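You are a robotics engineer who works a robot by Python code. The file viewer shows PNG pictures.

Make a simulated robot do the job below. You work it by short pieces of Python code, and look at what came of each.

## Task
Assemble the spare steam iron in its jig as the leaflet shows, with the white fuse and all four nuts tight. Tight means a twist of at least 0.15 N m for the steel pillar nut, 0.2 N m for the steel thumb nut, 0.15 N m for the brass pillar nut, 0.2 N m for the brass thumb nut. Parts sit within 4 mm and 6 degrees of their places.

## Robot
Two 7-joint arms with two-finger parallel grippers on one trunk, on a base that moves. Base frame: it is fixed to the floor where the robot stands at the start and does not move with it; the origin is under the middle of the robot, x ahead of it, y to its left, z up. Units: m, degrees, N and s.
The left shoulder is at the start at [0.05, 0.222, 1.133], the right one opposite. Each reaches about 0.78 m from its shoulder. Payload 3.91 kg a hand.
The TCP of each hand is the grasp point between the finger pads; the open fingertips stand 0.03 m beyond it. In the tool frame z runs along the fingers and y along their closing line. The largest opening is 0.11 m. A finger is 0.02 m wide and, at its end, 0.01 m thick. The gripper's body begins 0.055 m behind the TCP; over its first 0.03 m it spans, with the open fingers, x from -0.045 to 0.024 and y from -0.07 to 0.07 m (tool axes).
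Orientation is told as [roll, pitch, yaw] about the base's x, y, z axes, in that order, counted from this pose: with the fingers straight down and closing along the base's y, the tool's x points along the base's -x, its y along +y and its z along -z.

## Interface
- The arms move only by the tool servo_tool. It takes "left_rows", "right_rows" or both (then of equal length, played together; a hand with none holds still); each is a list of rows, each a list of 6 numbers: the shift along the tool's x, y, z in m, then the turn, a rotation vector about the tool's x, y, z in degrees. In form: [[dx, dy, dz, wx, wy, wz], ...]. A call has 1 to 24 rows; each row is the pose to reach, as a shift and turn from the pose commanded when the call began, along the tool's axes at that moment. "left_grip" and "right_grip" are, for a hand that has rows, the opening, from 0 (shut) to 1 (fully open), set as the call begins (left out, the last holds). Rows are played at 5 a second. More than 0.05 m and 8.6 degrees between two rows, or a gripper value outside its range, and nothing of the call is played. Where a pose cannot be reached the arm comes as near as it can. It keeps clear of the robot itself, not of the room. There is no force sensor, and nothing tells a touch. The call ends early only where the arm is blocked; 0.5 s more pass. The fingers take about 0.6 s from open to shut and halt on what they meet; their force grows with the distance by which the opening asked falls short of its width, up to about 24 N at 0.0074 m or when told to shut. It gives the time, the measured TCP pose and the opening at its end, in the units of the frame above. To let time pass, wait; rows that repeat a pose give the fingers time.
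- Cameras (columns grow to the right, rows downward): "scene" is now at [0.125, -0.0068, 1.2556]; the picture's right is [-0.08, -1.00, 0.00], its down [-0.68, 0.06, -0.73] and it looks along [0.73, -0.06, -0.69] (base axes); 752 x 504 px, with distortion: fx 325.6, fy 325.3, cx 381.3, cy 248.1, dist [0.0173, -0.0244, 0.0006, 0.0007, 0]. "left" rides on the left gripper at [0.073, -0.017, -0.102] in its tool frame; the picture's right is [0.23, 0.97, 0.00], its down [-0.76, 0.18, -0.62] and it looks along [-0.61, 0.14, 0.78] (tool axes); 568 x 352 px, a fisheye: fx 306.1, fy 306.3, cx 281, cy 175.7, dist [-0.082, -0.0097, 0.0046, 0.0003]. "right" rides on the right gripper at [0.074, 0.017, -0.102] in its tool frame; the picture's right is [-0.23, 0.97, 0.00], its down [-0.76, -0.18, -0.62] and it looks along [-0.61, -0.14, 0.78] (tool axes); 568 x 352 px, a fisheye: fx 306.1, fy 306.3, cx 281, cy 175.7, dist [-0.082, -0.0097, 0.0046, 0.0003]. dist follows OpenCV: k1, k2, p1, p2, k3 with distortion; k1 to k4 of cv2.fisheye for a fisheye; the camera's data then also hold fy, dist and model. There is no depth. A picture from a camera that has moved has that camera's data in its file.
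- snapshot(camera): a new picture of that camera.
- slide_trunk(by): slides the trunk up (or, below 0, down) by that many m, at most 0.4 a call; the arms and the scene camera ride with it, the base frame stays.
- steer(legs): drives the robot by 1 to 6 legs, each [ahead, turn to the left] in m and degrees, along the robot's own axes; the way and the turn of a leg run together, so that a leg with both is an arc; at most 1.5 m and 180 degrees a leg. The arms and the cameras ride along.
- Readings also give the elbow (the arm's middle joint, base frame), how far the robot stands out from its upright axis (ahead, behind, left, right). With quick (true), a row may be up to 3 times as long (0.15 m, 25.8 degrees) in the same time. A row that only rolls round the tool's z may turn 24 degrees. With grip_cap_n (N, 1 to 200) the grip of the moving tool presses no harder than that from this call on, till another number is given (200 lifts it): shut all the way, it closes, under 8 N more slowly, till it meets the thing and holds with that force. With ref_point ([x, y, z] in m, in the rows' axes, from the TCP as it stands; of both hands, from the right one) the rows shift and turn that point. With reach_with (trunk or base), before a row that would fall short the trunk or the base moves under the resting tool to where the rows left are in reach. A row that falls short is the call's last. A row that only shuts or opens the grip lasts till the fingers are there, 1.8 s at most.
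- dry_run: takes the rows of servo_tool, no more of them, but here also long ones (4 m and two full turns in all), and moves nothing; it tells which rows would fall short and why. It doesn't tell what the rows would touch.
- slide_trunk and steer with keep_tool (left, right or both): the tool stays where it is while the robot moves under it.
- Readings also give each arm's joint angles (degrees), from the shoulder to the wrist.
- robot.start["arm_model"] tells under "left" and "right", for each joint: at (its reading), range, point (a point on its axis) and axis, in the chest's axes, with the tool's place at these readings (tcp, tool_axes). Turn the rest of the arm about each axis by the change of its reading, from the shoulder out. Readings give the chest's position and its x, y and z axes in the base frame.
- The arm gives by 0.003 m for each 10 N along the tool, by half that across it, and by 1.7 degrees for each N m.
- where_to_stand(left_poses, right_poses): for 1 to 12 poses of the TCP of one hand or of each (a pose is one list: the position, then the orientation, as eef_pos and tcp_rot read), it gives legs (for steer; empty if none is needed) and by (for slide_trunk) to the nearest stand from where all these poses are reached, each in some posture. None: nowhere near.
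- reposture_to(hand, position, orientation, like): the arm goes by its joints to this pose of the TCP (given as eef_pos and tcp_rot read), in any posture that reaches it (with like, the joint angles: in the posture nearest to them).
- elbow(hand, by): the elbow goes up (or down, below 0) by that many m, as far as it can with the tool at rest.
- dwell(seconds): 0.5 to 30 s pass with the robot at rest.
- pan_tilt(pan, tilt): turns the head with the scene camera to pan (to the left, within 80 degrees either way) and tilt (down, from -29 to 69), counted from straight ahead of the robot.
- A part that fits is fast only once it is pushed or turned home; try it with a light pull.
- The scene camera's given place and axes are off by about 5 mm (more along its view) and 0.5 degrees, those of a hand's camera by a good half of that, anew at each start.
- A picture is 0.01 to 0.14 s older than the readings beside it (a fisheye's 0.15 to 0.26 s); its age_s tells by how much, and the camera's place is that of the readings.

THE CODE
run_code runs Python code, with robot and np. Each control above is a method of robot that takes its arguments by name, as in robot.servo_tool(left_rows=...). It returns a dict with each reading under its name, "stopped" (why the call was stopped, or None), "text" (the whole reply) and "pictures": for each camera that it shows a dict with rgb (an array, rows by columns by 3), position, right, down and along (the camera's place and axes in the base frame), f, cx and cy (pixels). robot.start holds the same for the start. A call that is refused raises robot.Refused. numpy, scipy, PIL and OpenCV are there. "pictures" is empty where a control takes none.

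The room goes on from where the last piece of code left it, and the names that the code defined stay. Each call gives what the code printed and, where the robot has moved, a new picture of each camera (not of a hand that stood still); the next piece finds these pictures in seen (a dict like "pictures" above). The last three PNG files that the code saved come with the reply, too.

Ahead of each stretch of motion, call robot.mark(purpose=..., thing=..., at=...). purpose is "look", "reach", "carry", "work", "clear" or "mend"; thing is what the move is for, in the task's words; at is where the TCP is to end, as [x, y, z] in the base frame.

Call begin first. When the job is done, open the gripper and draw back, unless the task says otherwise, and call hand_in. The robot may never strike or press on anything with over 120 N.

Request:
begin()

```text
The code runs in /workdir/runs/start0.
time: 0.0
left_eef_pos: [0.4019, -0.0375, 1.0823]
left_tcp_rot: [0.0, 0.0, 0.1]
left_finger_gap: 0.1101
left_joint angles: [108.5, 7.1, -86.3, 85.0, 107.9, -97.3, 79.7]
left_elbow: [0.3327, 0.2357, 1.23]
right_eef_pos: [0.2798, -0.3697, 1.0544]
right_tcp_rot: [0.1, 0.0, 0.0]
right_finger_gap: 0.1098
right_joint angles: [44.4, 96.0, -21.7, 127.4, -72.3, 105.2, -143.5]
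right_elbow: [0.0487, -0.5194, 1.1637]
trunk travel left (down, up): [-0.375, 0.107]
robot x, y, heading: [0.0024, -0.0017, 0.2]
stands out: [0.447, 0.293, 0.294, 0.584]
chest position: [-0.0006, -0.0011, 1.1328]
chest axes: [[1.0, 0.0, 0.0], [0.0, 1.0, 0.0], [0.0, 0.0, 1.0]]
head pan, tilt: [-4.6, 43.3]
at 0 s; pictures: scene, right, left
```

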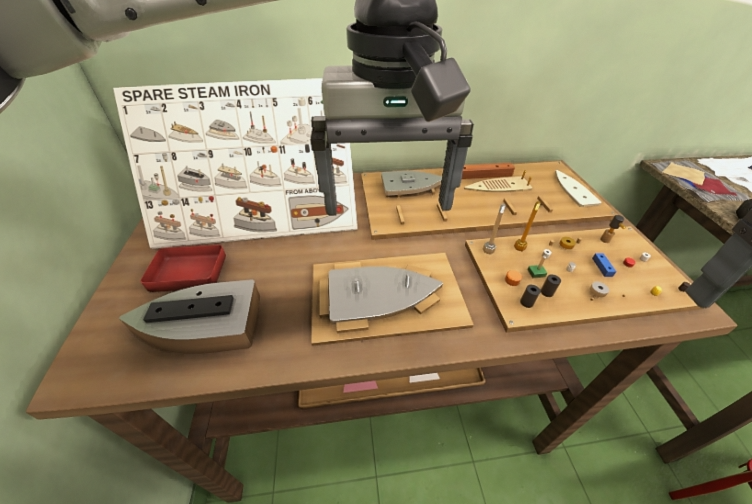

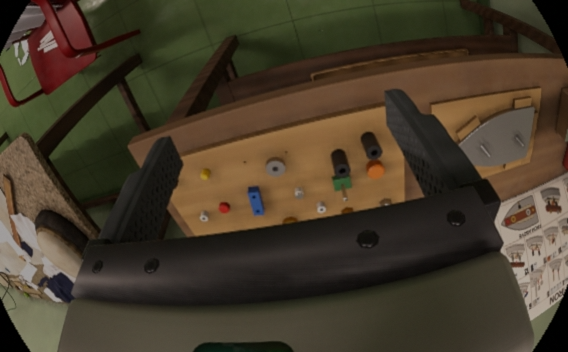

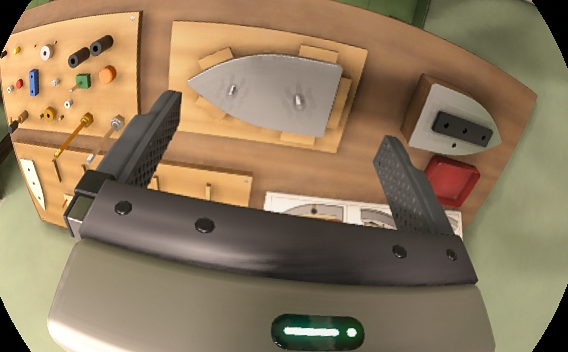

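```python
import numpy as np, cv2, json
from PIL import Image
print(robot.start.keys())
for k,v in robot.start.items():
    if k not in('pictures','text'): print(k, v)
P=robot.start['pictures']
for c in P:
    print(c,{k:v for k,v in P[c].items() if k!='rgb'})
def crop(rgb,box,s,name):
    im=Image.fromarray(rgb).crop(box); im=im.resize((im.width*s,im.height*s),Image.LANCZOS); im.save(name)
crop(P['scene']['rgb'],(105,70,365,255),5,'a.png')
crop(P['scene']['rgb'],(455,185,720,345),5,'b.png')
crop(P['scene']['rgb'],(350,145,630,250),5,'c.png')
```

```text
dict_keys(['stopped', 'text', 'time', 'left_eef_pos', 'left_tcp_rot', 'left_finger_gap', 'left_joint angles', 'left_elbow', 'right_eef_pos', 'right_tcp_rot', 'right_finger_gap', 'right_joint angles', 'right_elbow', 'trunk travel left (down, up)', 'robot x, y, heading', 'stands out', 'chest position', 'chest axes', 'head pan, tilt', 'pictures', 'arm_model'])
stopped None
time 0.0
left_eef_pos [0.4019, -0.0375, 1.0823]
left_tcp_rot [0.0, 0.0, 0.1]
left_finger_gap 0.1101
left_joint angles [108.5, 7.1, -86.3, 85.0, 107.9, -97.3, 79.7]
left_elbow [0.3327, 0.2357, 1.23]
right_eef_pos [0.2798, -0.3697, 1.0544]
right_tcp_rot [0.1, 0.0, 0.0]
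right_finger_gap 0.1098
right_joint angles [44.4, 96.0, -21.7, 127.4, -72.3, 105.2, -143.5]
right_elbow [0.0487, -0.5194, 1.1637]
trunk travel left (down, up) [-0.375, 0.107]
robot x, y, heading [0.0024, -0.0017, 0.2]
stands out [0.447, 0.293, 0.294, 0.584]
chest position [-0.0006, -0.0011, 1.1328]
chest axes [[1.0, 0.0, 0.0], [0.0, 1.0, 0.0], [0.0, 0.0, 1.0]]
head pan, tilt [-4.6, 43.3]
arm_model {'left': {'at': [108.52, 7.13, -86.3, 85.01, 107.92, -97.31, 79.69], 'range': [[-66.0, 170.0], [-23.0, 147.0], [-147.0, 147.0], [2.0, 144.0], [-164.0, 164.0], [-115.0, 115.0], [-172.0, 172.0]], 'point': [[0.05, 0.1578, 0.0], [0.05, 0.2222, 0.0], [0.134, 0.2333, 0.0281], [0.3319, 0.2394, 0.0958], [0.367, 0.1537, 0.1137], [0.4019, -0.0374, 0.1387], [0.4019, -0.0374, 0.0837]], 'axis': [[0.0, -1.0, 0.0], [-0.3177, 0.0, 0.9482], [-0.9409, -0.1241, -0.3153], [0.3246, -0.064, -0.9437], [-0.1785, 0.9756, -0.1275], [-0.9837, -0.18, -0.0001], [-0.0002, 0.0003, 1.0]], 'slides': [False, False, False, False, False, False, False], 'tcp': [0.4019, -0.0375, -0.0513], 'tool_axes': [[-1.0, -0.001, -0.0002], [-0.001, 1.0, -0.0003], [0.0002, -0.0003, -1.0]]}, 'right': {'at': [44.38, 95.95, -21.73, 127.41, -72.28, 105.19, -143.52], 'range': [[-66.0, 170.0], [-23.0, 147.0], [-147.0, 147.0], [2.0, 144.0], [-164.0, 164.0], [-115.0, 115.0], [-172.0, 172.0]], 'point': [[0.05, -0.1578, 0.0], [0.05, -0.2222, 0.0], [0.0435, -0.311, 0.0066], [0.0468, -0.519, 0.0298], [0.1284, -0.4824, 0.0598], [0.2804, -0.37, 0.1111], [0.2804, -0.37, 0.0561]], 'axis': [[0.0, -1.0, 0.0], [-0.7147, 0.0, -0.6994], [-0.0725, -0.9946, 0.0741], [-0.3816, 0.0963, 0.9193], [0.776, 0.5738, 0.262], [-0.5946, 0.804, 0.0001], [-0.0001, 0.0001, -1.0]], 'slides': [False, False, False, False, False, False, False], 'tcp': [0.2804, -0.37, -0.0789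], 'tool_axes': [[-1.0, -0.0001, 0.0001], [-0.0001, 1.0, 0.0001], [-0.0001, 0.0001, -1.0]]}}
scene {'position': array([ 0.125 , -0.0068,  1.2556]), 'right': array([-0.0804, -0.9968,  0.    ]), 'down': array([-0.6831,  0.0551, -0.7283]), 'along': array([ 0.7259, -0.0585, -0.6853]), 'f': 325.6, 'cx': 381.3, 'cy': 248.1, 'fy': 325.3, 'dist': array([ 0.0173, -0.0244,  0.0006,  0.0007,  0.    ]), 'model': 'radial', 'age_s': 0.039}
right {'position': array([ 0.2066, -0.353 ,  1.1566]), 'right': array([0.2288, 0.9735, 0.0013]), 'down': array([ 0.7604, -0.1795,  0.6242]), 'along': array([ 0.608 , -0.1418, -0.7812]), 'f': 306.1, 'cx': 281.0, 'cy': 175.7, 'fy': 306.3, 'dist': array([-0.082 , -0.0097,  0.0046,  0.0003]), 'model': 'fisheye', 'age_s': 0.233}
left {'position': array([ 0.3283, -0.0534,  1.1821]), 'right': array([-2.275e-01,  9.738e-01, -4.000e-04]), 'down': array([0.7616, 0.1781, 0.6231]), 'along': array([ 0.6068,  0.1415, -0.7821]), 'f': 306.1, 'cx': 281.0, 'cy': 175.7, 'fy': 306.3, 'dist': array([-0.082 , -0.0097,  0.0046,  0.0003]), 'model': 'fisheye', 'age_s': 0.164}
at 0 s; pictures: a.png, b.png, c.png
```

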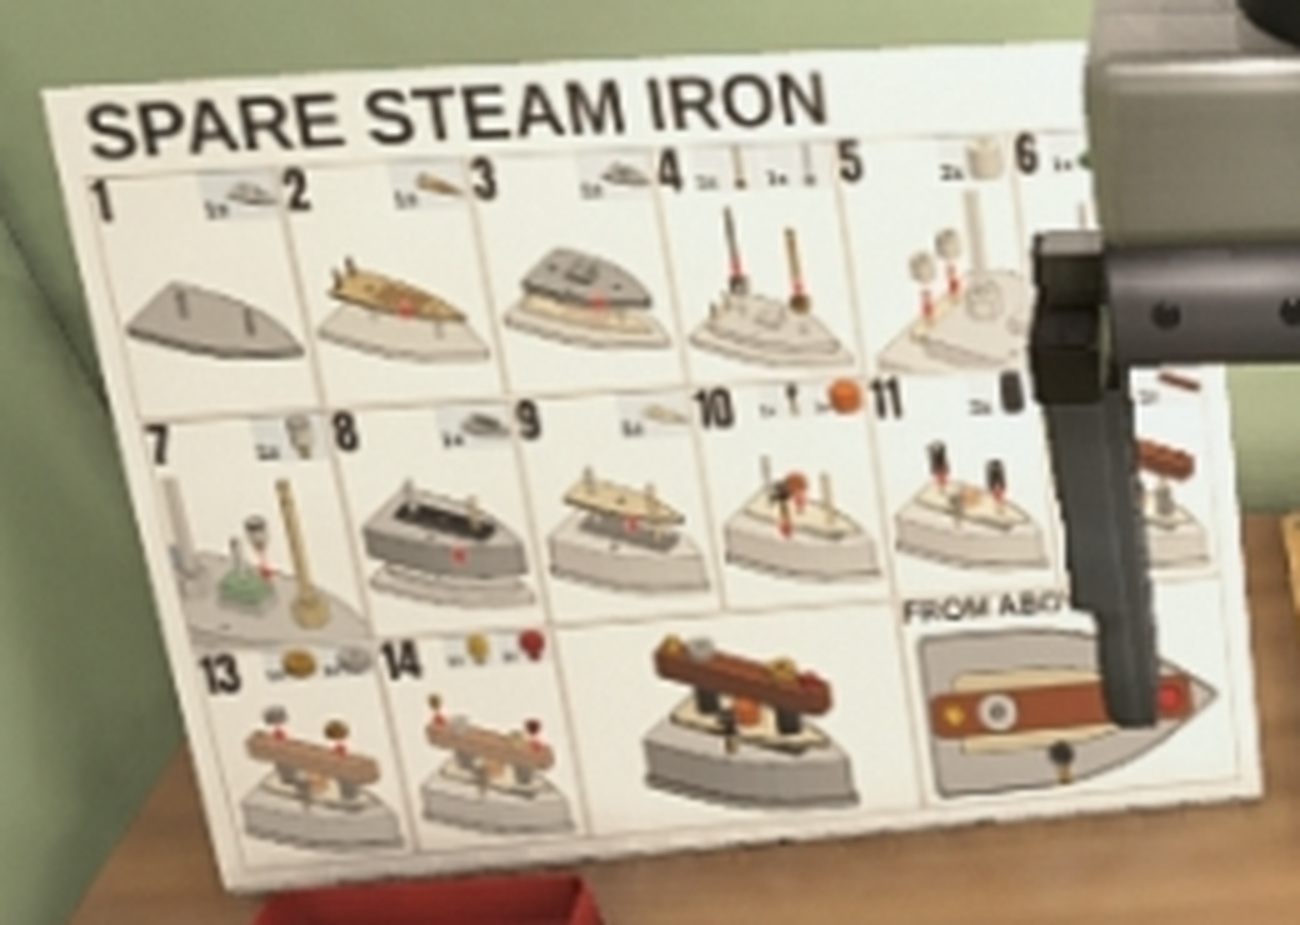

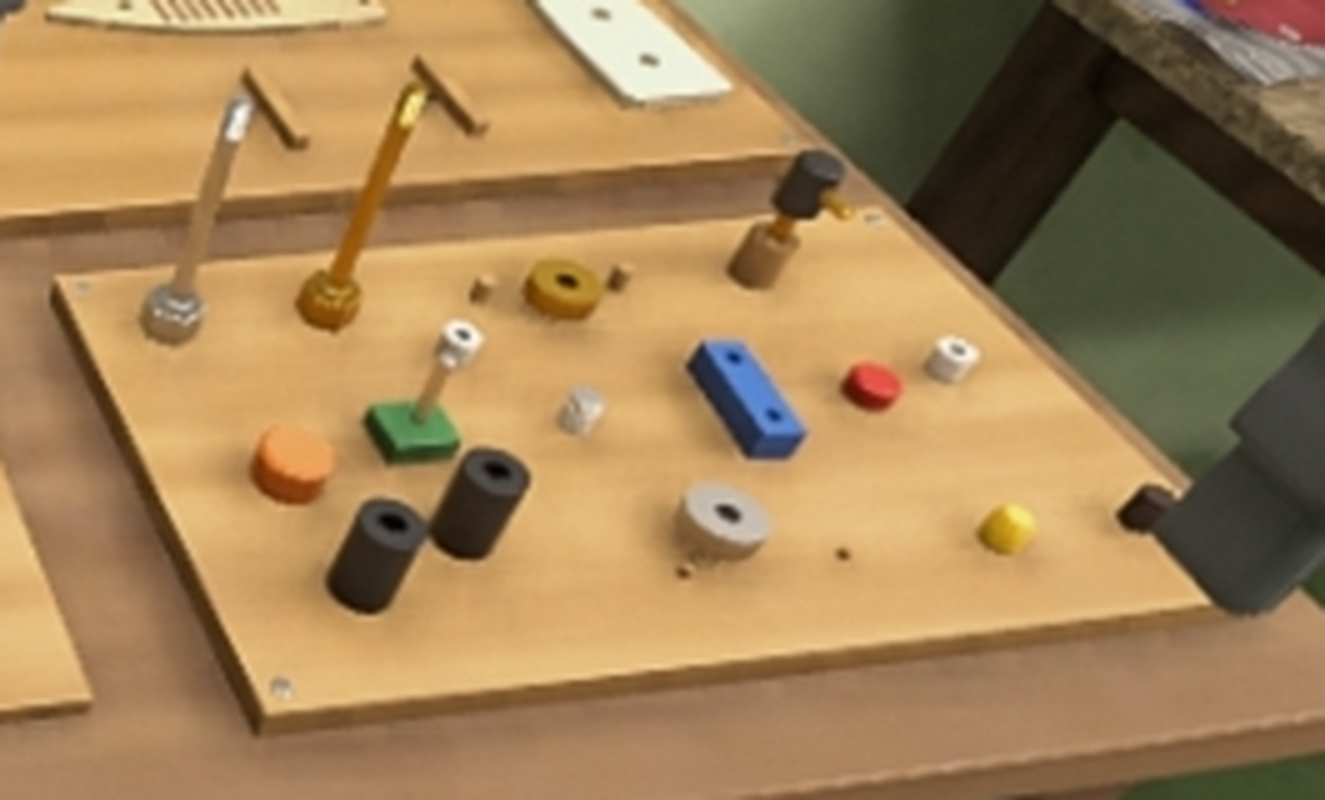

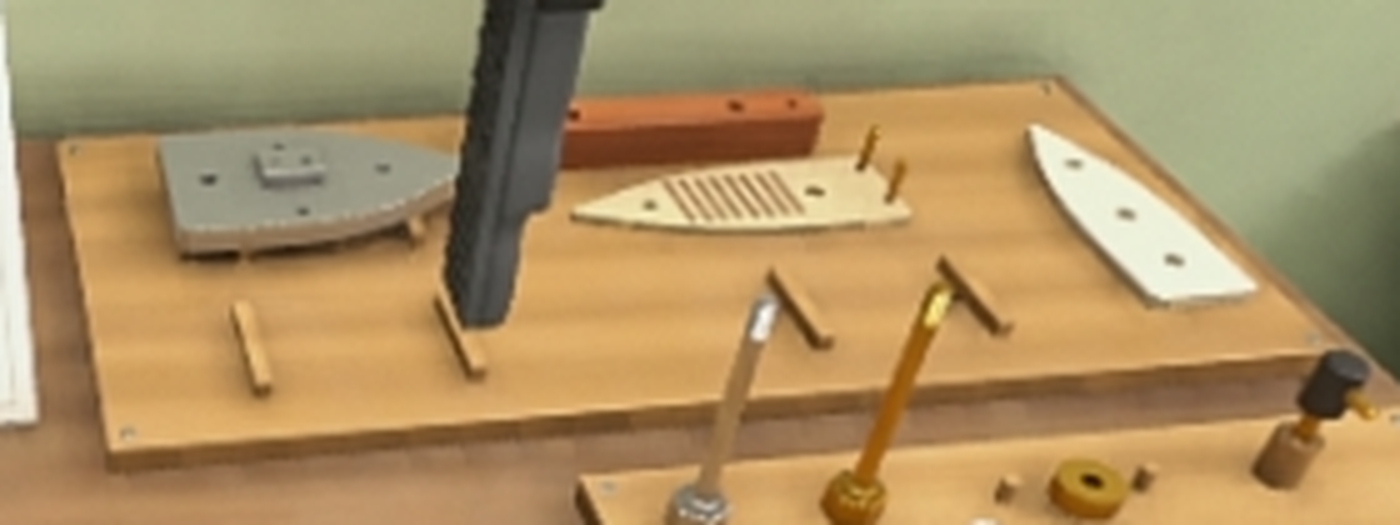

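```python
from scipy.spatial.transform import Rotation as Rot
from scipy.optimize import least_squares
np.set_printoptions(precision=4,suppress=True,linewidth=150)
def camR(c):
    R=np.array([c['right'],c['down'],c['along']]).T
    u,s,vt=np.linalg.svd(R); return u@vt
def K(c): return np.array([[c['f'],0,c['cx']],[0,c['fy'],c['cy']],[0,0,1.]])
def ray(c,uv):
    uv=np.array(uv,float).reshape(-1,1,2)
    if c['model']=='fisheye': n=cv2.fisheye.undistortPoints(uv,K(c),np.array(c['dist']))
    else: n=cv2.undistortPointsIter(uv,K(c),np.array(c['dist']),None,None,(3,100,1e-9))
    n=n.reshape(-1,2); d=np.c_[n,np.ones(len(n))]@camR(c).T
    d/=np.linalg.norm(d,axis=1)[:,None]
    return d[0] if len(d)==1 else d
def proj(c,X):
    X=np.array(X,float).reshape(-1,3); p=(X-c['position'])@camR(c)
    if c['model']=='fisheye':
        r=np.hypot(p[:,0],p[:,1])+1e-12; th=np.arctan2(r,p[:,2]); k=c['dist']
        td=th*(1+k[0]*th**2+k[1]*th**4+k[2]*th**6+k[3]*th**8)
        uv=np.c_[c['f']*td*p[:,0]/r+c['cx'],c['fy']*td*p[:,1]/r+c['cy']]
    else:
        uv=cv2.projectPoints(p,np.zeros(3),np.zeros(3),K(c),np.array(c['dist']))[0].reshape(-1,2)
    return uv[0] if len(uv)==1 else uv
def onz(c,uv,z):
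    d=np.atleast_2d(ray(c,uv)); t=(z-c['position'][2])/d[:,2]
    X=c['position']+d*t[:,None]
    return X[0] if len(X)==1 else X
def tri(obs):
    A=np.zeros((3,3));b=np.zeros(3)
    for c,uv in obs:
        d=ray(c,uv);M=np.eye(3)-np.outer(d,d);A+=M;b+=M@c['position']
    X=np.linalg.solve(A,b)
    return X,[np.round(proj(c,X)-np.array(uv),1) for c,uv in obs]
def zoom(c,box,s,name,grid=True,pts=None,step=None):
    rgb=c['rgb'] if isinstance(c,dict) else c
    x0,y0,x1,y1=[int(v) for v in box]
    im=Image.fromarray(rgb).crop((x0,y0,x1,y1)); im=im.resize((int(im.width*s),int(im.height*s)),Image.BICUBIC)
    a=np.array(im).copy()
    if step is None: step=10 if (x1-x0)<200 else 20
    if grid:
        for x in range((x0//step+1)*step,x1,step):
            X=int((x-x0+.5)*s); cv2.line(a,(X,0),(X,8),(255,255,0),1); cv2.putText(a,str(x),(X-12,20),0,.4,(255,255,0),1,cv2.LINE_AA)
        for y in range((y0//step+1)*step,y1,step):
            Y=int((y-y0+.5)*s); cv2.line(a,(0,Y),(8,Y),(255,255,0),1); cv2.putText(a,str(y),(10,Y+4),0,.4,(255,255,0),1,cv2.LINE_AA)
    if pts is not None:
        for p in np.array(pts).reshape(-1,2):
            cv2.circle(a,(int((p[0]-x0+.5)*s),int((p[1]-y0+.5)*s)),2,(255,0,255),-1)
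    Image.fromarray(a).save(name)
S0=P['scene'];L0=P['left'];R0=P['right']
zoom(S0,(290,235,490,355),7,'a.png')
zoom(L0,(0,0,380,220),4,'b.png')
zoom(R0,(160,70,560,270),4,'c.png')
```

```text
at 0 s; pictures: a.png, b.png, c.png
```

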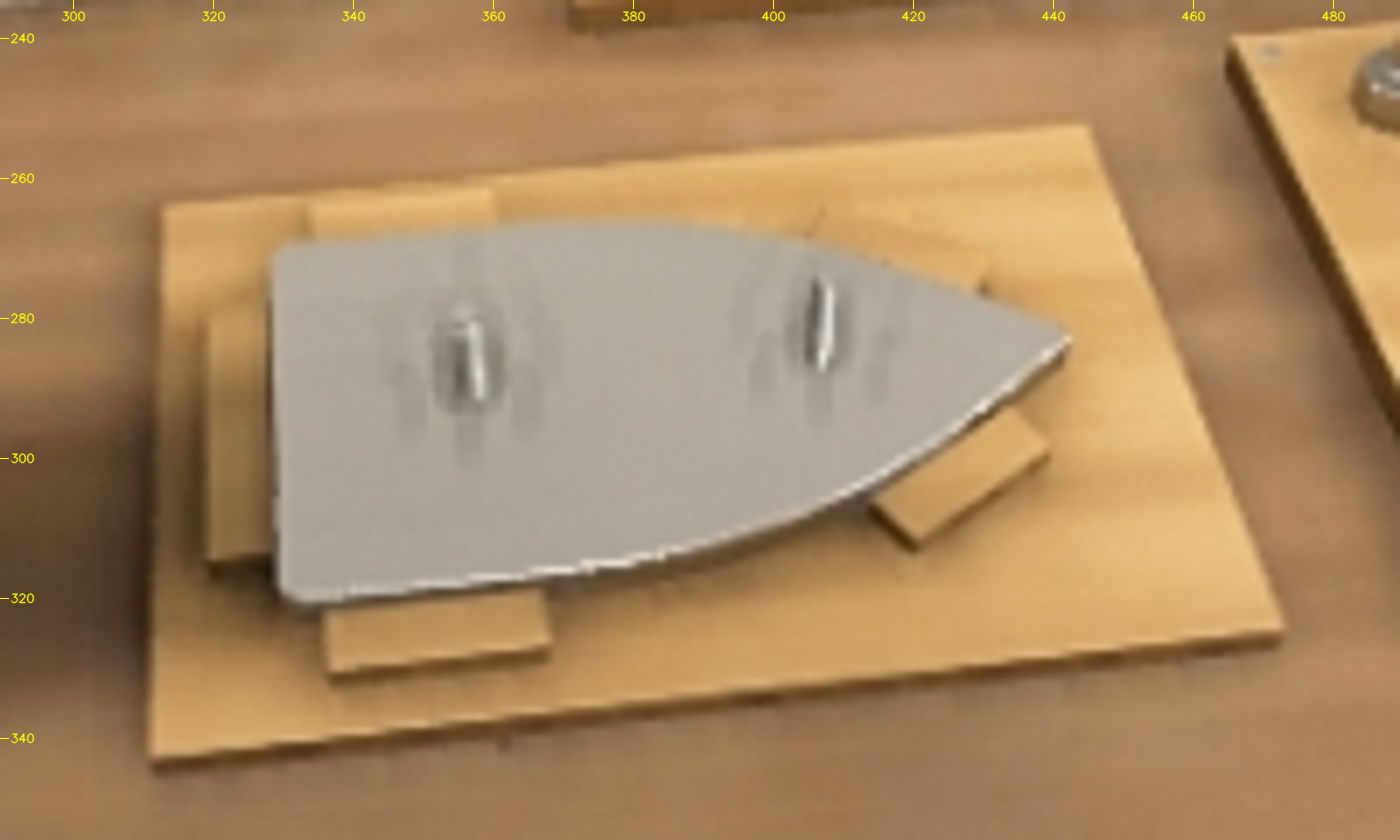

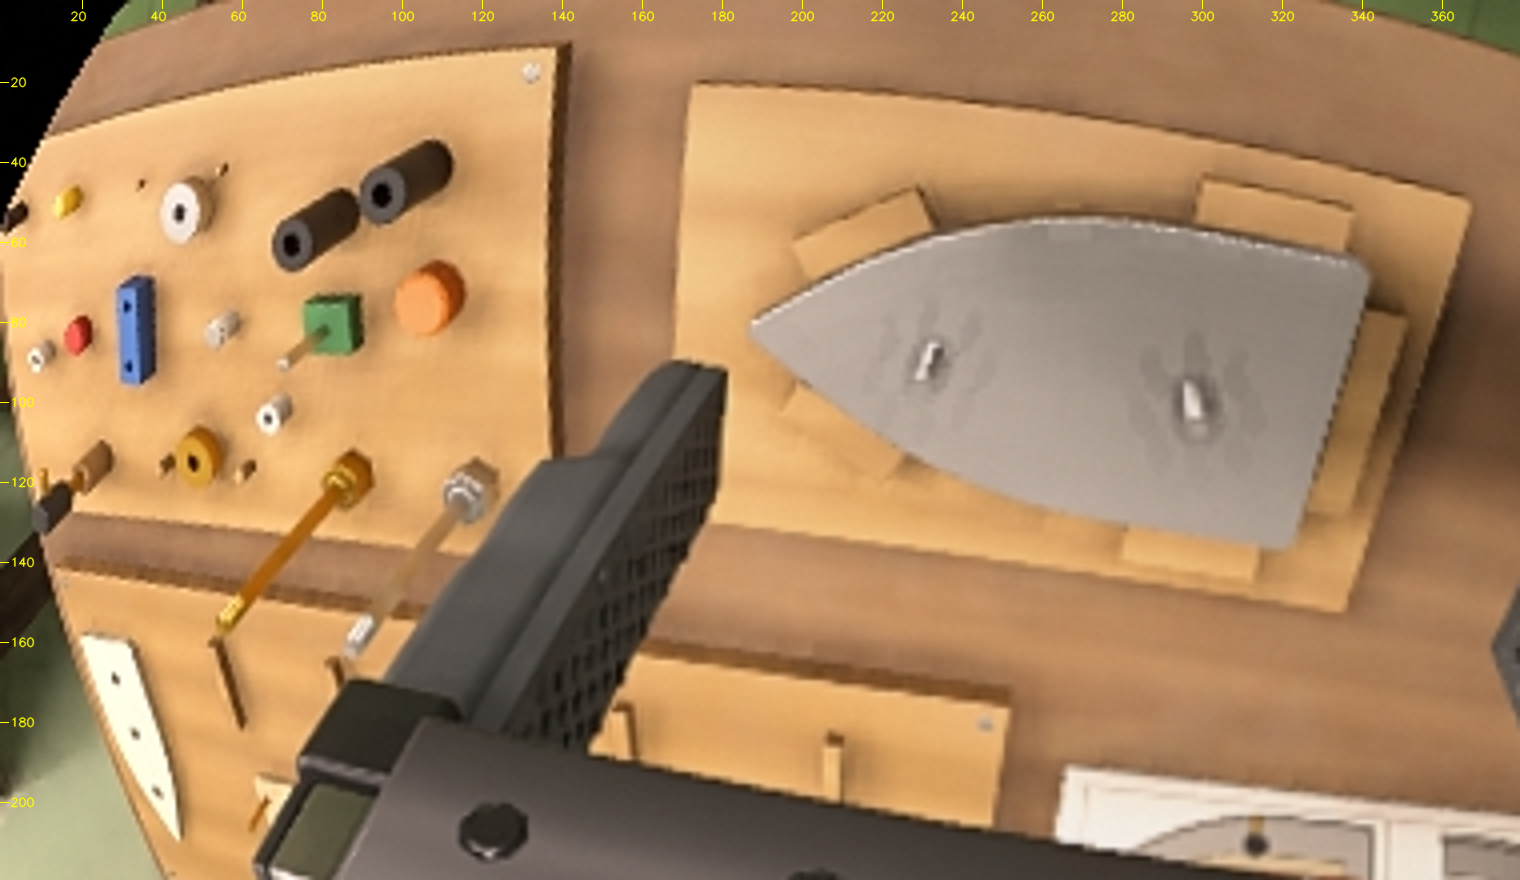

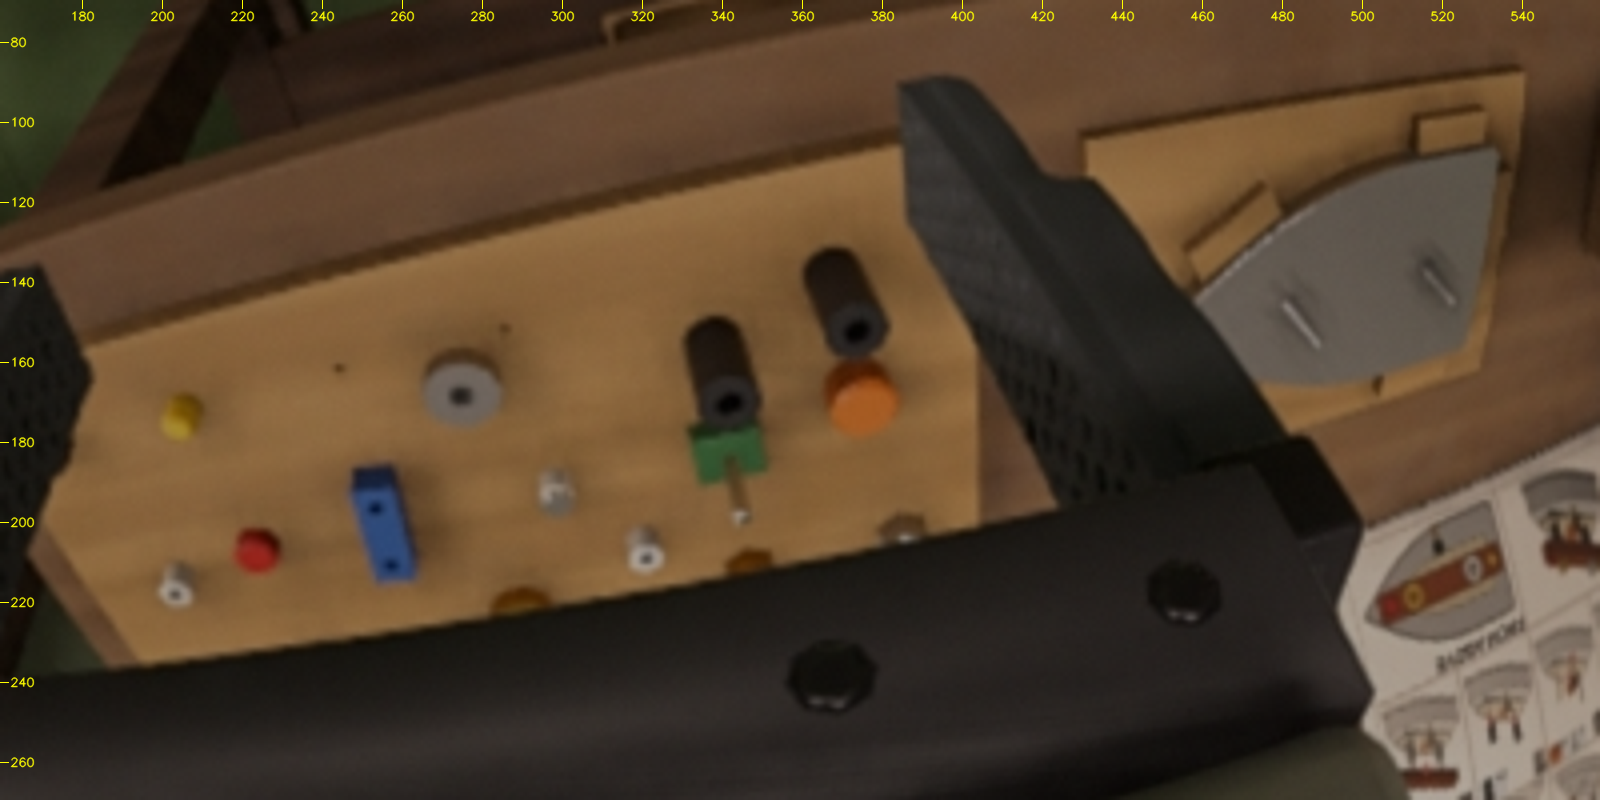

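```python
pts={
'jig nearR':[(S0,(472.5,324.5)),(L0,(172.5,20)),(R0,(430.5,104))],
'jig nearL':[(S0,(311,342.7)),(L0,(367,49.5)),(R0,(540,87.5))],
'jig farL':[(S0,(312.7,264)),(L0,(336,152))],
'sole tip':[(S0,(442.5,283)),(L0,(187.5,80.5))],
'spacerA top':[(S0,(455+392/5,185+522/5)),(L0,(94.7,48.2)),(R0,(373.7,152))],
'spacerB top':[(S0,(455+494/5,185+470/5)),(L0,(72.2,60.5)),(R0,(342,170))],
'steel thumb':[(S0,(455+727/5,185+513/5)),(L0,(44.2,52.7)),(R0,(274.7,168.5))],
'bead1':[(S0,(455+462/5,185+334/5)),(L0,(66.3,104)),(R0,(321,209))],
'bead2':[(S0,(455+957/5,185+350/5)),(L0,(9,89)),(R0,(203,218))],
'screw':[(S0,(455+281/5,185+688/5)),(L0,(132.2,17.5))],
'steel pillar top':[(S0,(455+243/5,185+98/5)),(L0,(87,163))],
'brass pillar top':[(S0,(455+415/5,185+84/5)),(L0,(55,158))],
}
for k,o in pts.items(): print(k,*tri(o))
```

```text
jig nearR [ 0.4093 -0.1802  0.7991] [array([1.4, 2.9]), array([-0.6,  2.1]), array([1.3, 1.1])]
jig nearL [0.3954 0.0778 0.8025] [array([1.4, 2.8]), array([0.5, 1.7]), array([0.7, 1.2])]
jig farL [0.5505 0.083  0.8203] [array([1.7, 1. ]), array([1.7, 1.7])]
sole tip [ 0.4772 -0.1388  0.834 ] [array([-0.2,  0. ]), array([-0.3, -0.1])]
spacerA top [ 0.4434 -0.2827  0.8391] [array([0.9, 2. ]), array([-0.9,  2.1]), array([1.1, 0.1])]
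spacerB top [ 0.4633 -0.3277  0.8384] [array([1.4, 1.9]), array([-0.6,  2.4]), array([ 1.2, -0.3])]
steel thumb [ 0.4572 -0.4185  0.8148] [array([2. , 1.7]), array([-0.4,  2.3]), array([ 1.4, -0.7])]
bead1 [ 0.552  -0.3669  0.8143] [array([1.4, 1.4]), array([-0.4,  2.4]), array([ 1. , -0.8])]
bead2 [ 0.533  -0.5618  0.8091] [array([2.5, 1.4]), array([-0.5,  2.6]), array([ 1.6, -1.5])]
screw [ 0.4006 -0.233   0.8194] [array([-0.2,  0. ]), array([-0.2,  0. ])]
steel pillar top [ 0.5614 -0.2491  0.9285] [array([-0.9,  0.5]), array([-1.1,  0.4])]
brass pillar top [ 0.5682 -0.3136  0.9257] [array([-0.7,  0.6]), array([-0.7,  0.4])]
at 0 s; pictures: none, as the robot has not moved
```

```python
for z in (0.79,0.80):
    print(onz(S0,(150.5,248),z),onz(S0,(357,229.5),z))
print(tri([(S0,(357,229.5)),(L0,(266,191.5))]))
A=onz(S0,(150.5,248),0.795);B=onz(S0,(357,229.5),0.795)
u=(B-A)/np.linalg.norm(B-A)
d=ray(S0,(113.5,88.3)); t=(A-S0['position'])@u/(d@u); C=S0['position']+t*d; print('TL',C,np.linalg.norm(B-A),np.linalg.norm(C-A))
for k,uv,z in [('elem tip',(464.5,188),.82),('elem rear',(526,182),.82),('cover rear',(384,185),.83),('handle',(512,166),.84),('top plate',(577,188),.82),('shell tip',(120,318),.85),('shell rear',(252,295),.85),('table nearL',(27,410),.795),('table nearR',(736,326),.795),('far board FL',(361,174),.81),('far board FR',(561,160),.81)]:
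    print(k,onz(S0,uv,z))
zoom(S0,(105,235,275,365),8,'a.png')
zoom(L0,(385,60,525,220),8,'b.png')
import time
```

```text
[0.6575 0.4332 0.79  ] [0.6827 0.0024 0.79  ]
[0.6461 0.4238 0.8   ] [0.6707 0.0022 0.8   ]
(array([ 0.6547, -0.0003,  0.8117]), [array([1.1, 0.6]), array([1.2, 1. ])])
TL [0.8035 0.4374 1.0608] 0.426941814502489 0.3061705676818316
elem tip [ 0.7824 -0.2621  0.82  ]
elem rear [ 0.7964 -0.4209  0.82  ]
cover rear [ 0.7959 -0.0674  0.83  ]
handle [ 0.8418 -0.3969  0.84  ]
top plate [ 0.7603 -0.5327  0.82  ]
shell tip [0.4353 0.3567 0.85  ]
shell rear [0.4636 0.1701 0.85  ]
table nearL [0.3277 0.4677 0.795 ]
table nearR [ 0.3768 -0.6202  0.795 ]
far board FL [ 0.8854 -0.0145  0.81  ]
far board FR [ 0.915  -0.5735  0.81  ]
at 0 s; pictures: a.png, b.png
```

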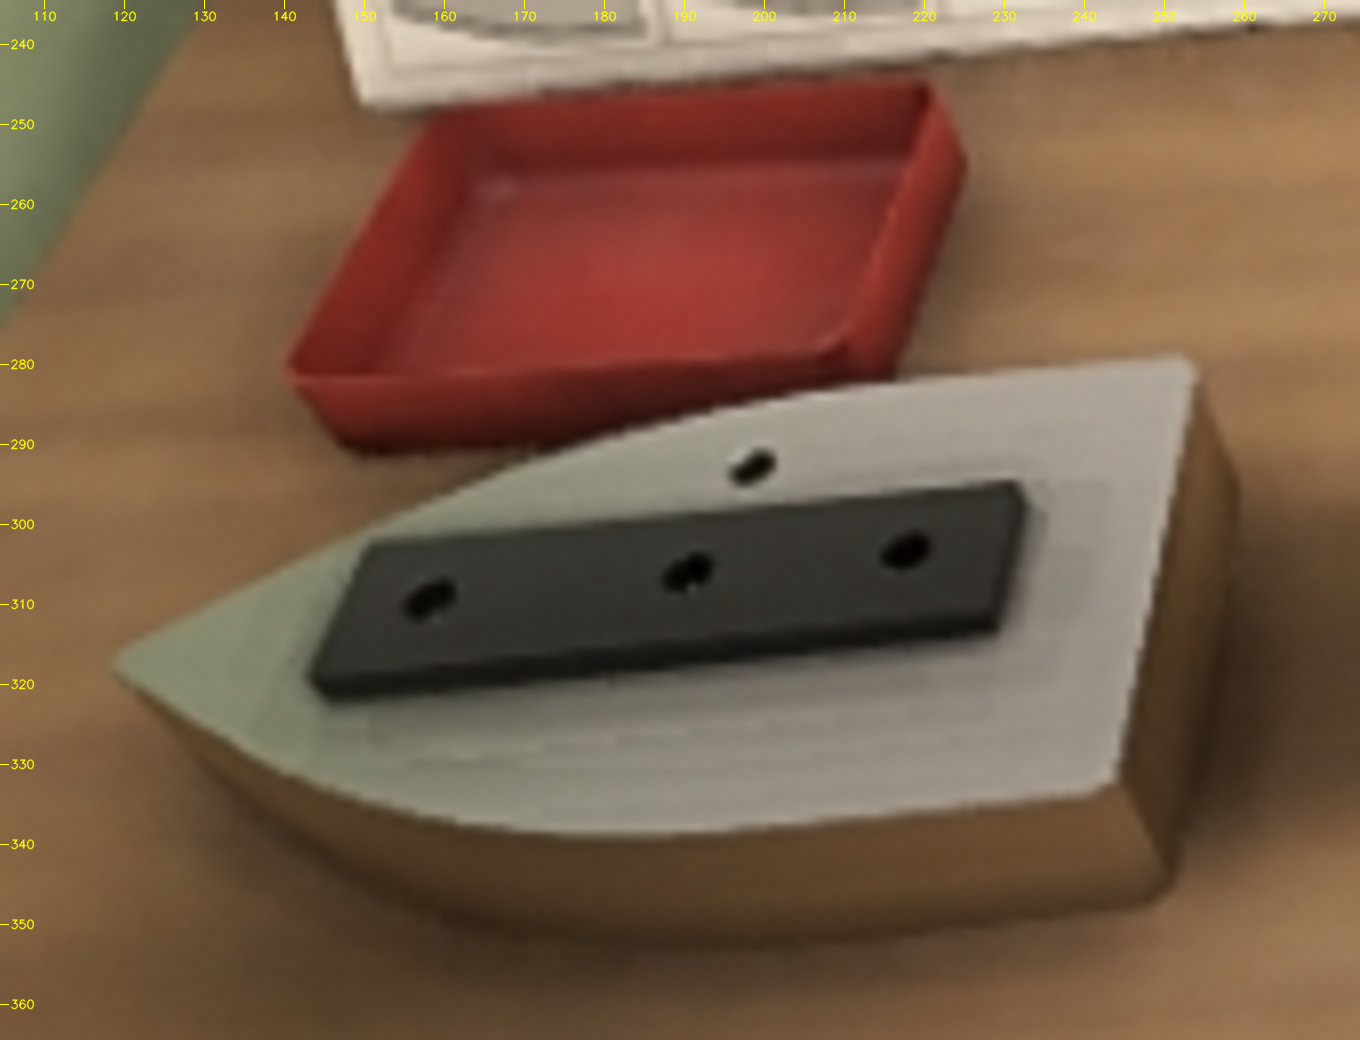

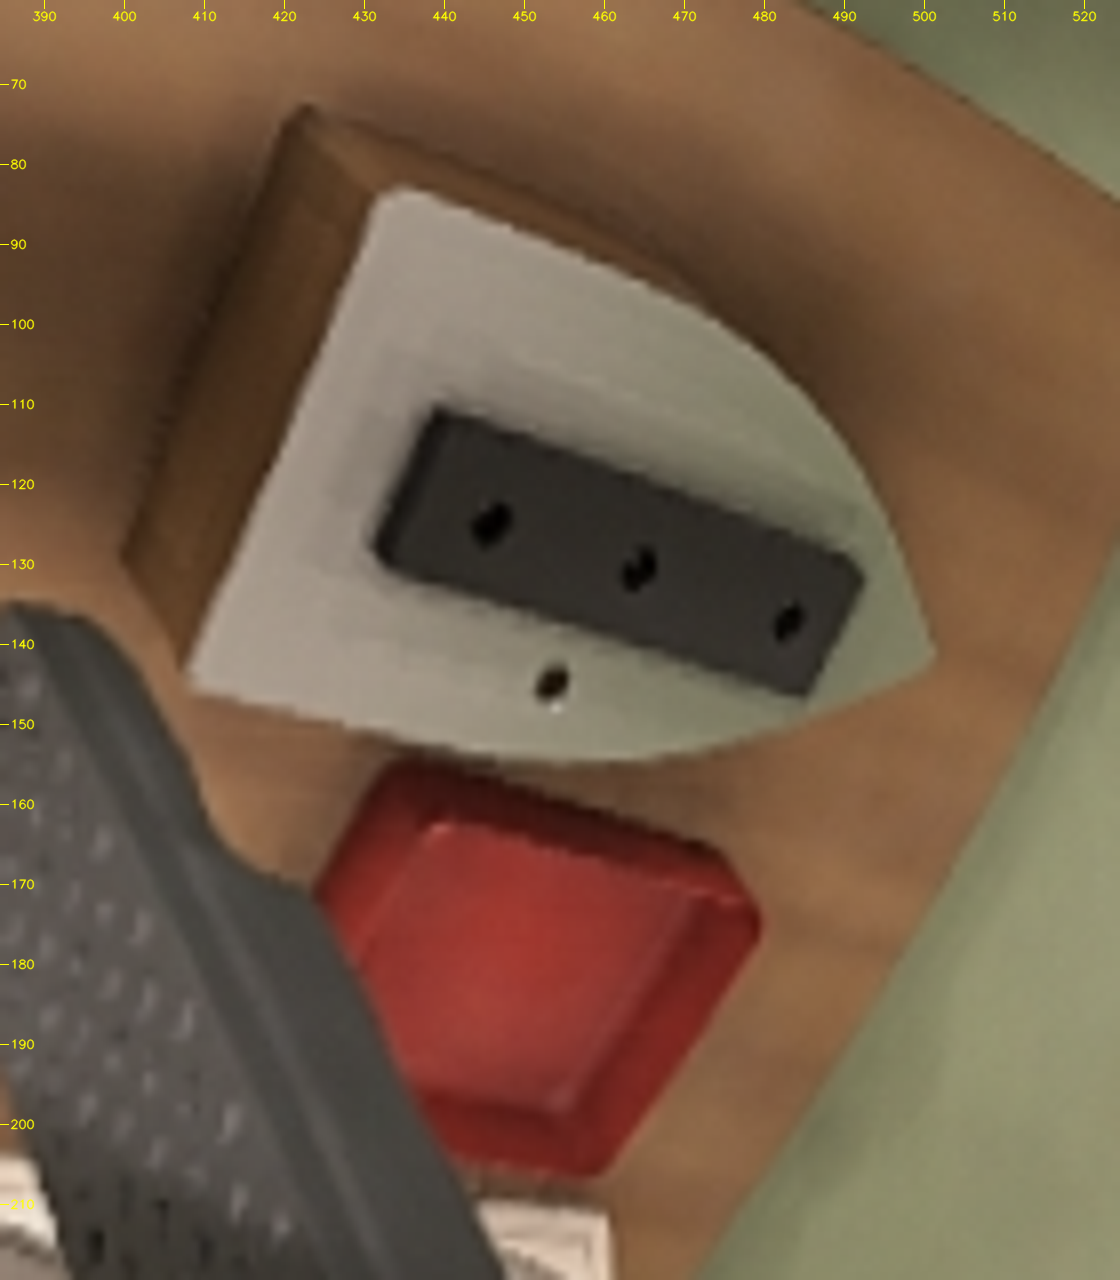

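```python
print('leg R',onz(S0,(541,453),0),'leg L',onz(S0,(235,501),0))
for z in (0.15,0.2,0.3,0.4,0.5,0.6): print(z,onz(S0,(583,392),z),onz(S0,(190,437),z),onz(S0,(485,382),z),onz(S0,(299,406),z))
zoom(S0,(160,330,660,504),3,'a.png')
zoom(R0,(100,0,560,180),3,'b.png')
print(robot.where_to_stand(right_poses=[[0.79,-0.34,0.85,0,0,90]])['text'])
print(robot.where_to_stand(right_poses=[[0.85,-0.33,0.86,0,0,90]])['text'])
print(robot.where_to_stand(right_poses=[[0.85,-0.33,0.86,0,0,90],[0.48,-0.03,0.95,0,0,90]])['text'])
print(robot.where_to_stand(right_poses=[[0.85,-0.33,0.86,0,-30,0]])['text'])
```

```text
leg R [ 0.4082 -0.5685  0.    ] leg L [0.3562 0.428  0.    ]
0.15 [ 0.5375 -0.7203  0.15  ] [0.5012 0.5515 0.15  ] [ 0.5975 -0.4024  0.15  ] [0.5681 0.2271 0.15  ]
0.2 [ 0.5188 -0.688   0.2   ] [0.4842 0.5262 0.2   ] [ 0.5761 -0.3845  0.2   ] [0.548  0.2165 0.2   ]
0.3 [ 0.4815 -0.6235  0.3   ] [0.4501 0.4757 0.3   ] [ 0.5334 -0.3487  0.3   ] [0.508  0.1953 0.3   ]
0.4 [ 0.4442 -0.5589  0.4   ] [0.4161 0.4252 0.4   ] [ 0.4906 -0.3129  0.4   ] [0.4679 0.1742 0.4   ]
0.5 [ 0.4069 -0.4944  0.5   ] [0.3821 0.3747 0.5   ] [ 0.4479 -0.2772  0.5   ] [0.4278 0.153  0.5   ]
0.6 [ 0.3696 -0.4299  0.6   ] [0.3481 0.3242 0.6   ] [ 0.4052 -0.2414  0.6   ] [0.3877 0.1319 0.6   ]
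legs: [[0.0, -71.6], [0.2372, 0.0], [0.0, 131.6]]
by: -0.1
legs: [[0.0, -78.7], [0.3824, 0.0], [0.0, 168.7]]
by: -0.1
legs: [[0.0, -78.7], [0.3824, 0.0], [0.0, 168.7]]
by: -0.1
legs: [[0.0, -63.4], [0.1677, 0.0], [0.0, 123.4]]
by: -0.1
at 0 s; pictures: scene, a.png, b.png
```

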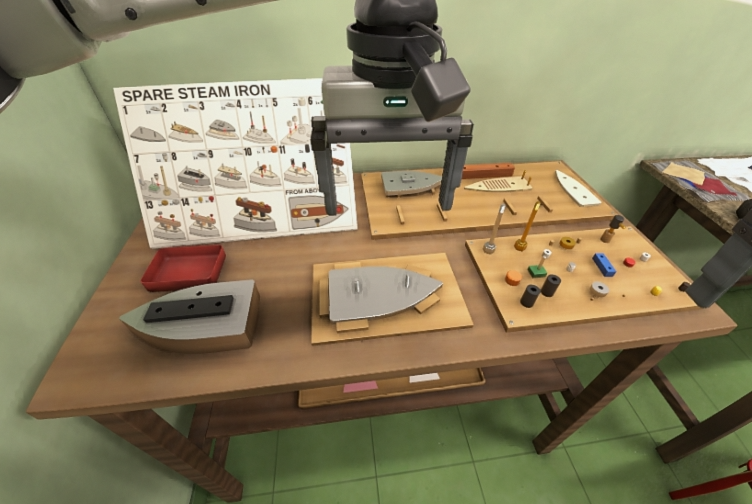

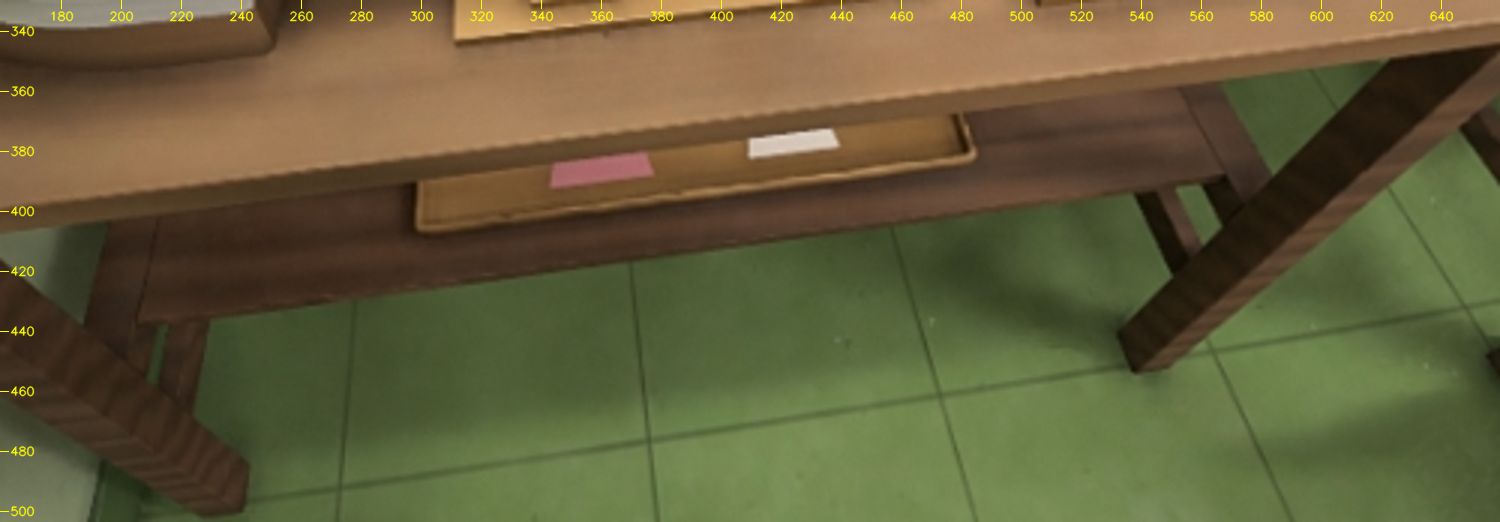

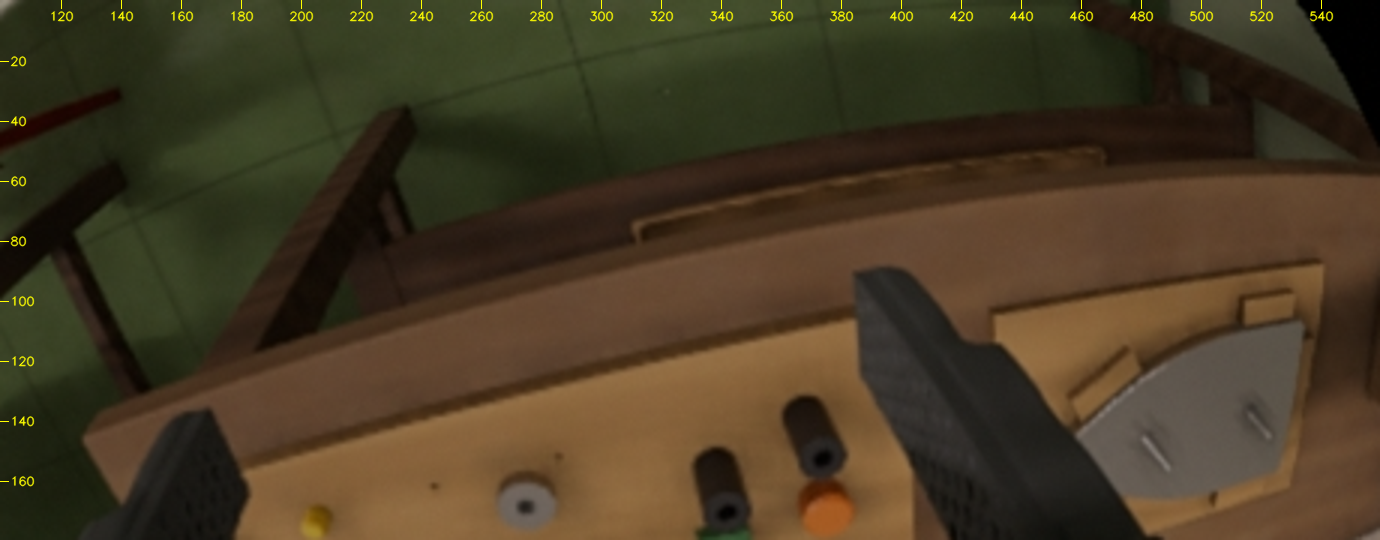

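```python
from scipy.interpolate import CubicSpline
from scipy.spatial.transform import Slerp
R_DOWN=np.diag([-1.,1,-1])
def ori(roll=0,pitch=0,yaw=0): return Rot.from_euler('xyz',[roll,pitch,yaw],degrees=True).as_matrix()@R_DOWN
def rpy(R): return Rot.from_matrix(R@R_DOWN.T).as_euler('xyz',degrees=True)
def Rz(a): return Rot.from_euler('z',a,degrees=True).as_matrix()
CMD={'left':[np.array([0.4019,-0.0375,1.0818]),ori(0,0,0.05)],'right':[np.array([0.2802,-0.3699,1.054]),ori(0,0,0)]}
LAST=dict(robot.start); LOG=[]; SHOTS={}
def report(r,hands=('left','right')):
    global LAST
    LAST=r
    if r.get('stopped'): print('STOPPED:',r['stopped'])
    for h in hands:
        p=np.array(r[h+'_eef_pos']);R=ori(*r[h+'_tcp_rot'])
        e=(p-CMD[h][0])*1000; er=Rot.from_matrix(R@CMD[h][1].T).as_rotvec(degrees=True)
        LOG.append((h,r['time'],CMD[h][0].copy(),CMD[h][1].copy(),p,R,r[h+'_joint angles']))
        print(f"t={r['time']:.1f} {h}: cmd {CMD[h][0]} err mm {np.round(e,1)} deg {np.round(er,1)} gap {r[h+'_finger_gap']} q {r[h+'_joint angles']}")
def to_rows(h,poses):
    p0,R0=CMD[h]; rows=[]; prev=np.zeros(3)
    for p,R in poses:
        w=Rot.from_matrix(R0.T@R).as_rotvec(degrees=True); n=np.linalg.norm(w)
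        if n>1e-6:
            alt=w-360*w/n
            if np.linalg.norm(alt-prev)<np.linalg.norm(w-prev): w=alt
        prev=w
        rows.append([float(x) for x in np.r_[R0.T@(p-p0),w]])
    return rows
def path(h,wps,v=0.04,w=7.5,n=None,r=0.04,start=None):
    """poses through waypoints (p,R); corners rounded, eased start and end"""
    W=[start or CMD[h]]+[(np.array(p,float),R) for p,R in wps]
    ps=[];qs=[]
    for (a,Ra),(b,Rb) in zip(W[:-1],W[1:]):
        dr=Rot.from_matrix(Ra.T@Rb).as_rotvec()
        c=max(np.linalg.norm(b-a)/v,np.degrees(np.linalg.norm(dr))/w,1e-3); m=max(int(c*20),1)
        for s in np.arange(m)/m:
            ps.append(a+(b-a)*s); qs.append(Ra@Rot.from_rotvec(dr*s).as_matrix())
    ps.append(W[-1][0]);qs.append(W[-1][1]); ps=np.array(ps);qs=np.array(qs)
    k=int(r/v*20/2)
    if k>0 and len(W)>2:
        ker=np.ones(2*k+1)/(2*k+1)
        pad=lambda x:np.concatenate([np.repeat(x[:1],2*k,0),x,np.repeat(x[-1:],2*k,0)])
        ps=np.apply_along_axis(lambda y:np.convolve(y,ker,'valid'),0,pad(ps))
        qs=np.apply_along_axis(lambda y:np.convolve(y,ker,'valid'),0,pad(qs))
    N=len(ps)-1
    if n is None: n=max(int(np.ceil(N/20+1)),2)
    t=np.arange(1,n+1)/n; a=min(0.5,1.0/n)
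    s=np.where(t<a,t*t/(2*a),np.where(t>1-a,1-a-(1-t)**2/(2*a),t-a/2))/(1-a)
    out=[]
    for x in s*N:
        i=min(int(x),N-1);f=x-i
        Q=qs[i]*(1-f)+qs[i+1]*f;u,_,vt=np.linalg.svd(Q)
        out.append((ps[i]*(1-f)+ps[i+1]*f,u@vt))
    out[-1]=(W[-1][0].copy(),W[-1][1].copy())
    return out
def play(left=None,right=None,lg=None,rg=None,dry=False,**kw):
    seq={h:list(s) for h,s in(('left',left),('right',right)) if s is not None}
    n=max(len(s) for s in seq.values())
    for h in seq: seq[h]+= [seq[h][-1]]*(n-len(seq[h]))
    if dry:
        idx=np.unique(np.linspace(0,n-1,min(n,24)).round().astype(int))
        r=robot.dry_run(**{h+'_rows':to_rows(h,[seq[h][i] for i in idx]) for h in seq}); print(n,'rows;',r['text'].split('time:')[0][:900]); return r
    nch=int(np.ceil(n/24)); sz=int(np.ceil(n/nch))
    for i in range(0,n,sz):
        a={h+'_rows':to_rows(h,seq[h][i:i+sz]) for h in seq}
        if i==0:
            if lg is not None:a['left_grip']=float(lg)
            if rg is not None:a['right_grip']=float(rg)
        r=robot.servo_tool(**a,**kw)
        for h in seq: CMD[h]=[seq[h][i:i+sz][-1][0].copy(),seq[h][i:i+sz][-1][1].copy()]
        if r['stopped']: report(r,tuple(seq)); print(r['text']); raise RuntimeError('stopped')
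    report(r,tuple(seq)); return r
def snap(cam,name=None):
    c=dict(robot.snapshot(camera=cam)['pictures'][cam]); c['cam']=cam
    if cam in CMD: c['tcp']=(CMD[cam][0].copy(),CMD[cam][1].copy())
    if name: SHOTS[name]=c
    return c
Rl=ori(0,-35,-10)
pl=path('left',[([0.675,0.13,1.06],Rl)])
r=play(left=pl,dry=True); print(r['text'])
```

```text
9 rows; every row is in reach
every row is in reach
at 0 s; pictures: scene
```

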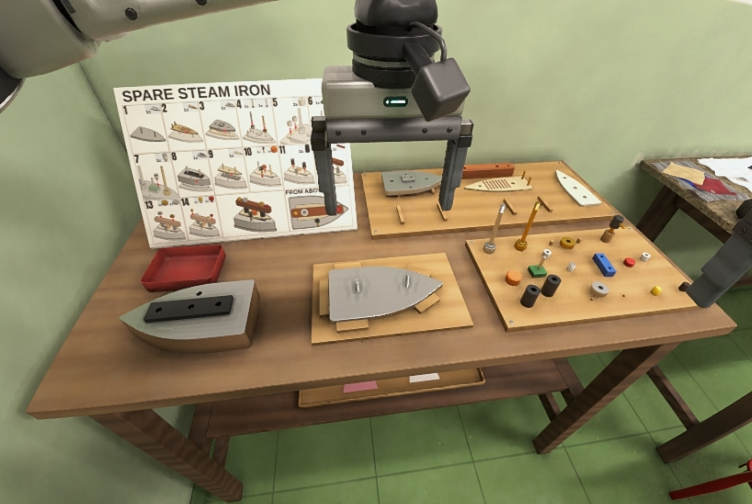

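```python
MOUNT={}
for h in('left','right'):
    c=P[h]; Rt=ori(*robot.start[h+'_tcp_rot'])
    MOUNT[h]=[Rt.T@(c['position']-np.array(robot.start[h+'_eef_pos'])),Rt.T@camR(c)]
    print(h,MOUNT[h])
def handcam(h,p,R,base=None):
    c=dict(base or P[h]); Rc=R@MOUNT[h][1]
    c.update(position=p+R@MOUNT[h][0],right=Rc[:,0],down=Rc[:,1],along=Rc[:,2]); return c
def leaf(s,t): return A+(B-A)*s+(C-A)*t
tgt=np.array([0.675,0.13,1.06])
c=handcam('left',tgt,Rl)
for s,t in[(1,.85),(1,.33),(1,0),(.5,.85),(.5,.33),(0,.85),(0,.33),(0,0),(.75,.7)]: print(s,t,proj(c,leaf(s,t)),np.linalg.norm(leaf(s,t)-c['position']))
```

```text
left [array([ 0.0736, -0.0158, -0.0998]), array([[ 0.2258, -0.7619, -0.6071],
       [ 0.9742,  0.1768,  0.1404],
       [ 0.0004, -0.6231,  0.7821]])]
right [array([ 0.0732,  0.0169, -0.1022]), array([[-0.2288, -0.7603, -0.6079],
       [ 0.9735, -0.1784, -0.1432],
       [ 0.0004, -0.6246,  0.781 ]])]
1 0.85 [155.5663 157.0848] 0.28964068050617414
1 0.33 [173.4925  -4.7088] 0.30464533073500677
1 0 [193.9125 -76.2359] 0.3532164546795438
0.5 0.85 [391.5938 183.0019] 0.26449570318178167
0.5 0.33 [404.7309   6.8791] 0.2808469881201989
0 0.85 [542.9414 201.2435] 0.3836194555604676
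0 0.33 [552.9768  69.6087] 0.395070804311166
0 0 [541.2798  -0.624 ] 0.43362890440654
0.75 0.7 [272.3268 114.2093] 0.2508027656634589
at 0 s; pictures: none, as the robot has not moved
```

```python
tgt=np.array([0.675,0.135,1.05])
robot.mark(purpose='look',thing='leaflet',at=tgt.tolist())
r=play(left=path('left',[(tgt,Rl)]))
c=snap('left','leaf1'); s=snap('scene','S1')
def rectify(c,s0,s1,t0,t1,name,ppm=3500):
    W=int((s1-s0)*0.427*ppm);H=int((t1-t0)*0.306*ppm)
    ss,tt=np.meshgrid(np.linspace(s0,s1,W),np.linspace(t1,t0,H))
    X=A+ss[...,None]*(B-A)+tt[...,None]*(C-A)
    uv=proj(c,X.reshape(-1,3)).reshape(H,W,2).astype(np.float32)
    Image.fromarray(cv2.remap(c['rgb'],uv[...,0],uv[...,1],cv2.INTER_LANCZOS4)).save(name)
rectify(c,0.4,1.05,0.25,0.95,'a.png',5500)
rectify(c,-0.03,0.55,0.05,0.95,'b.png',4500)
```

```text
t=2.5 left: cmd [0.675 0.135 1.05 ] err mm [ 0.5  0.5 -0.9] deg [ 0.2  0.3 -0.1] gap 0.1101 q [98.4, 21.9, -91.1, 59.5, 78.7, -65.2, 30.7]
at 2 s; pictures: scene, left, a.png, b.png
```

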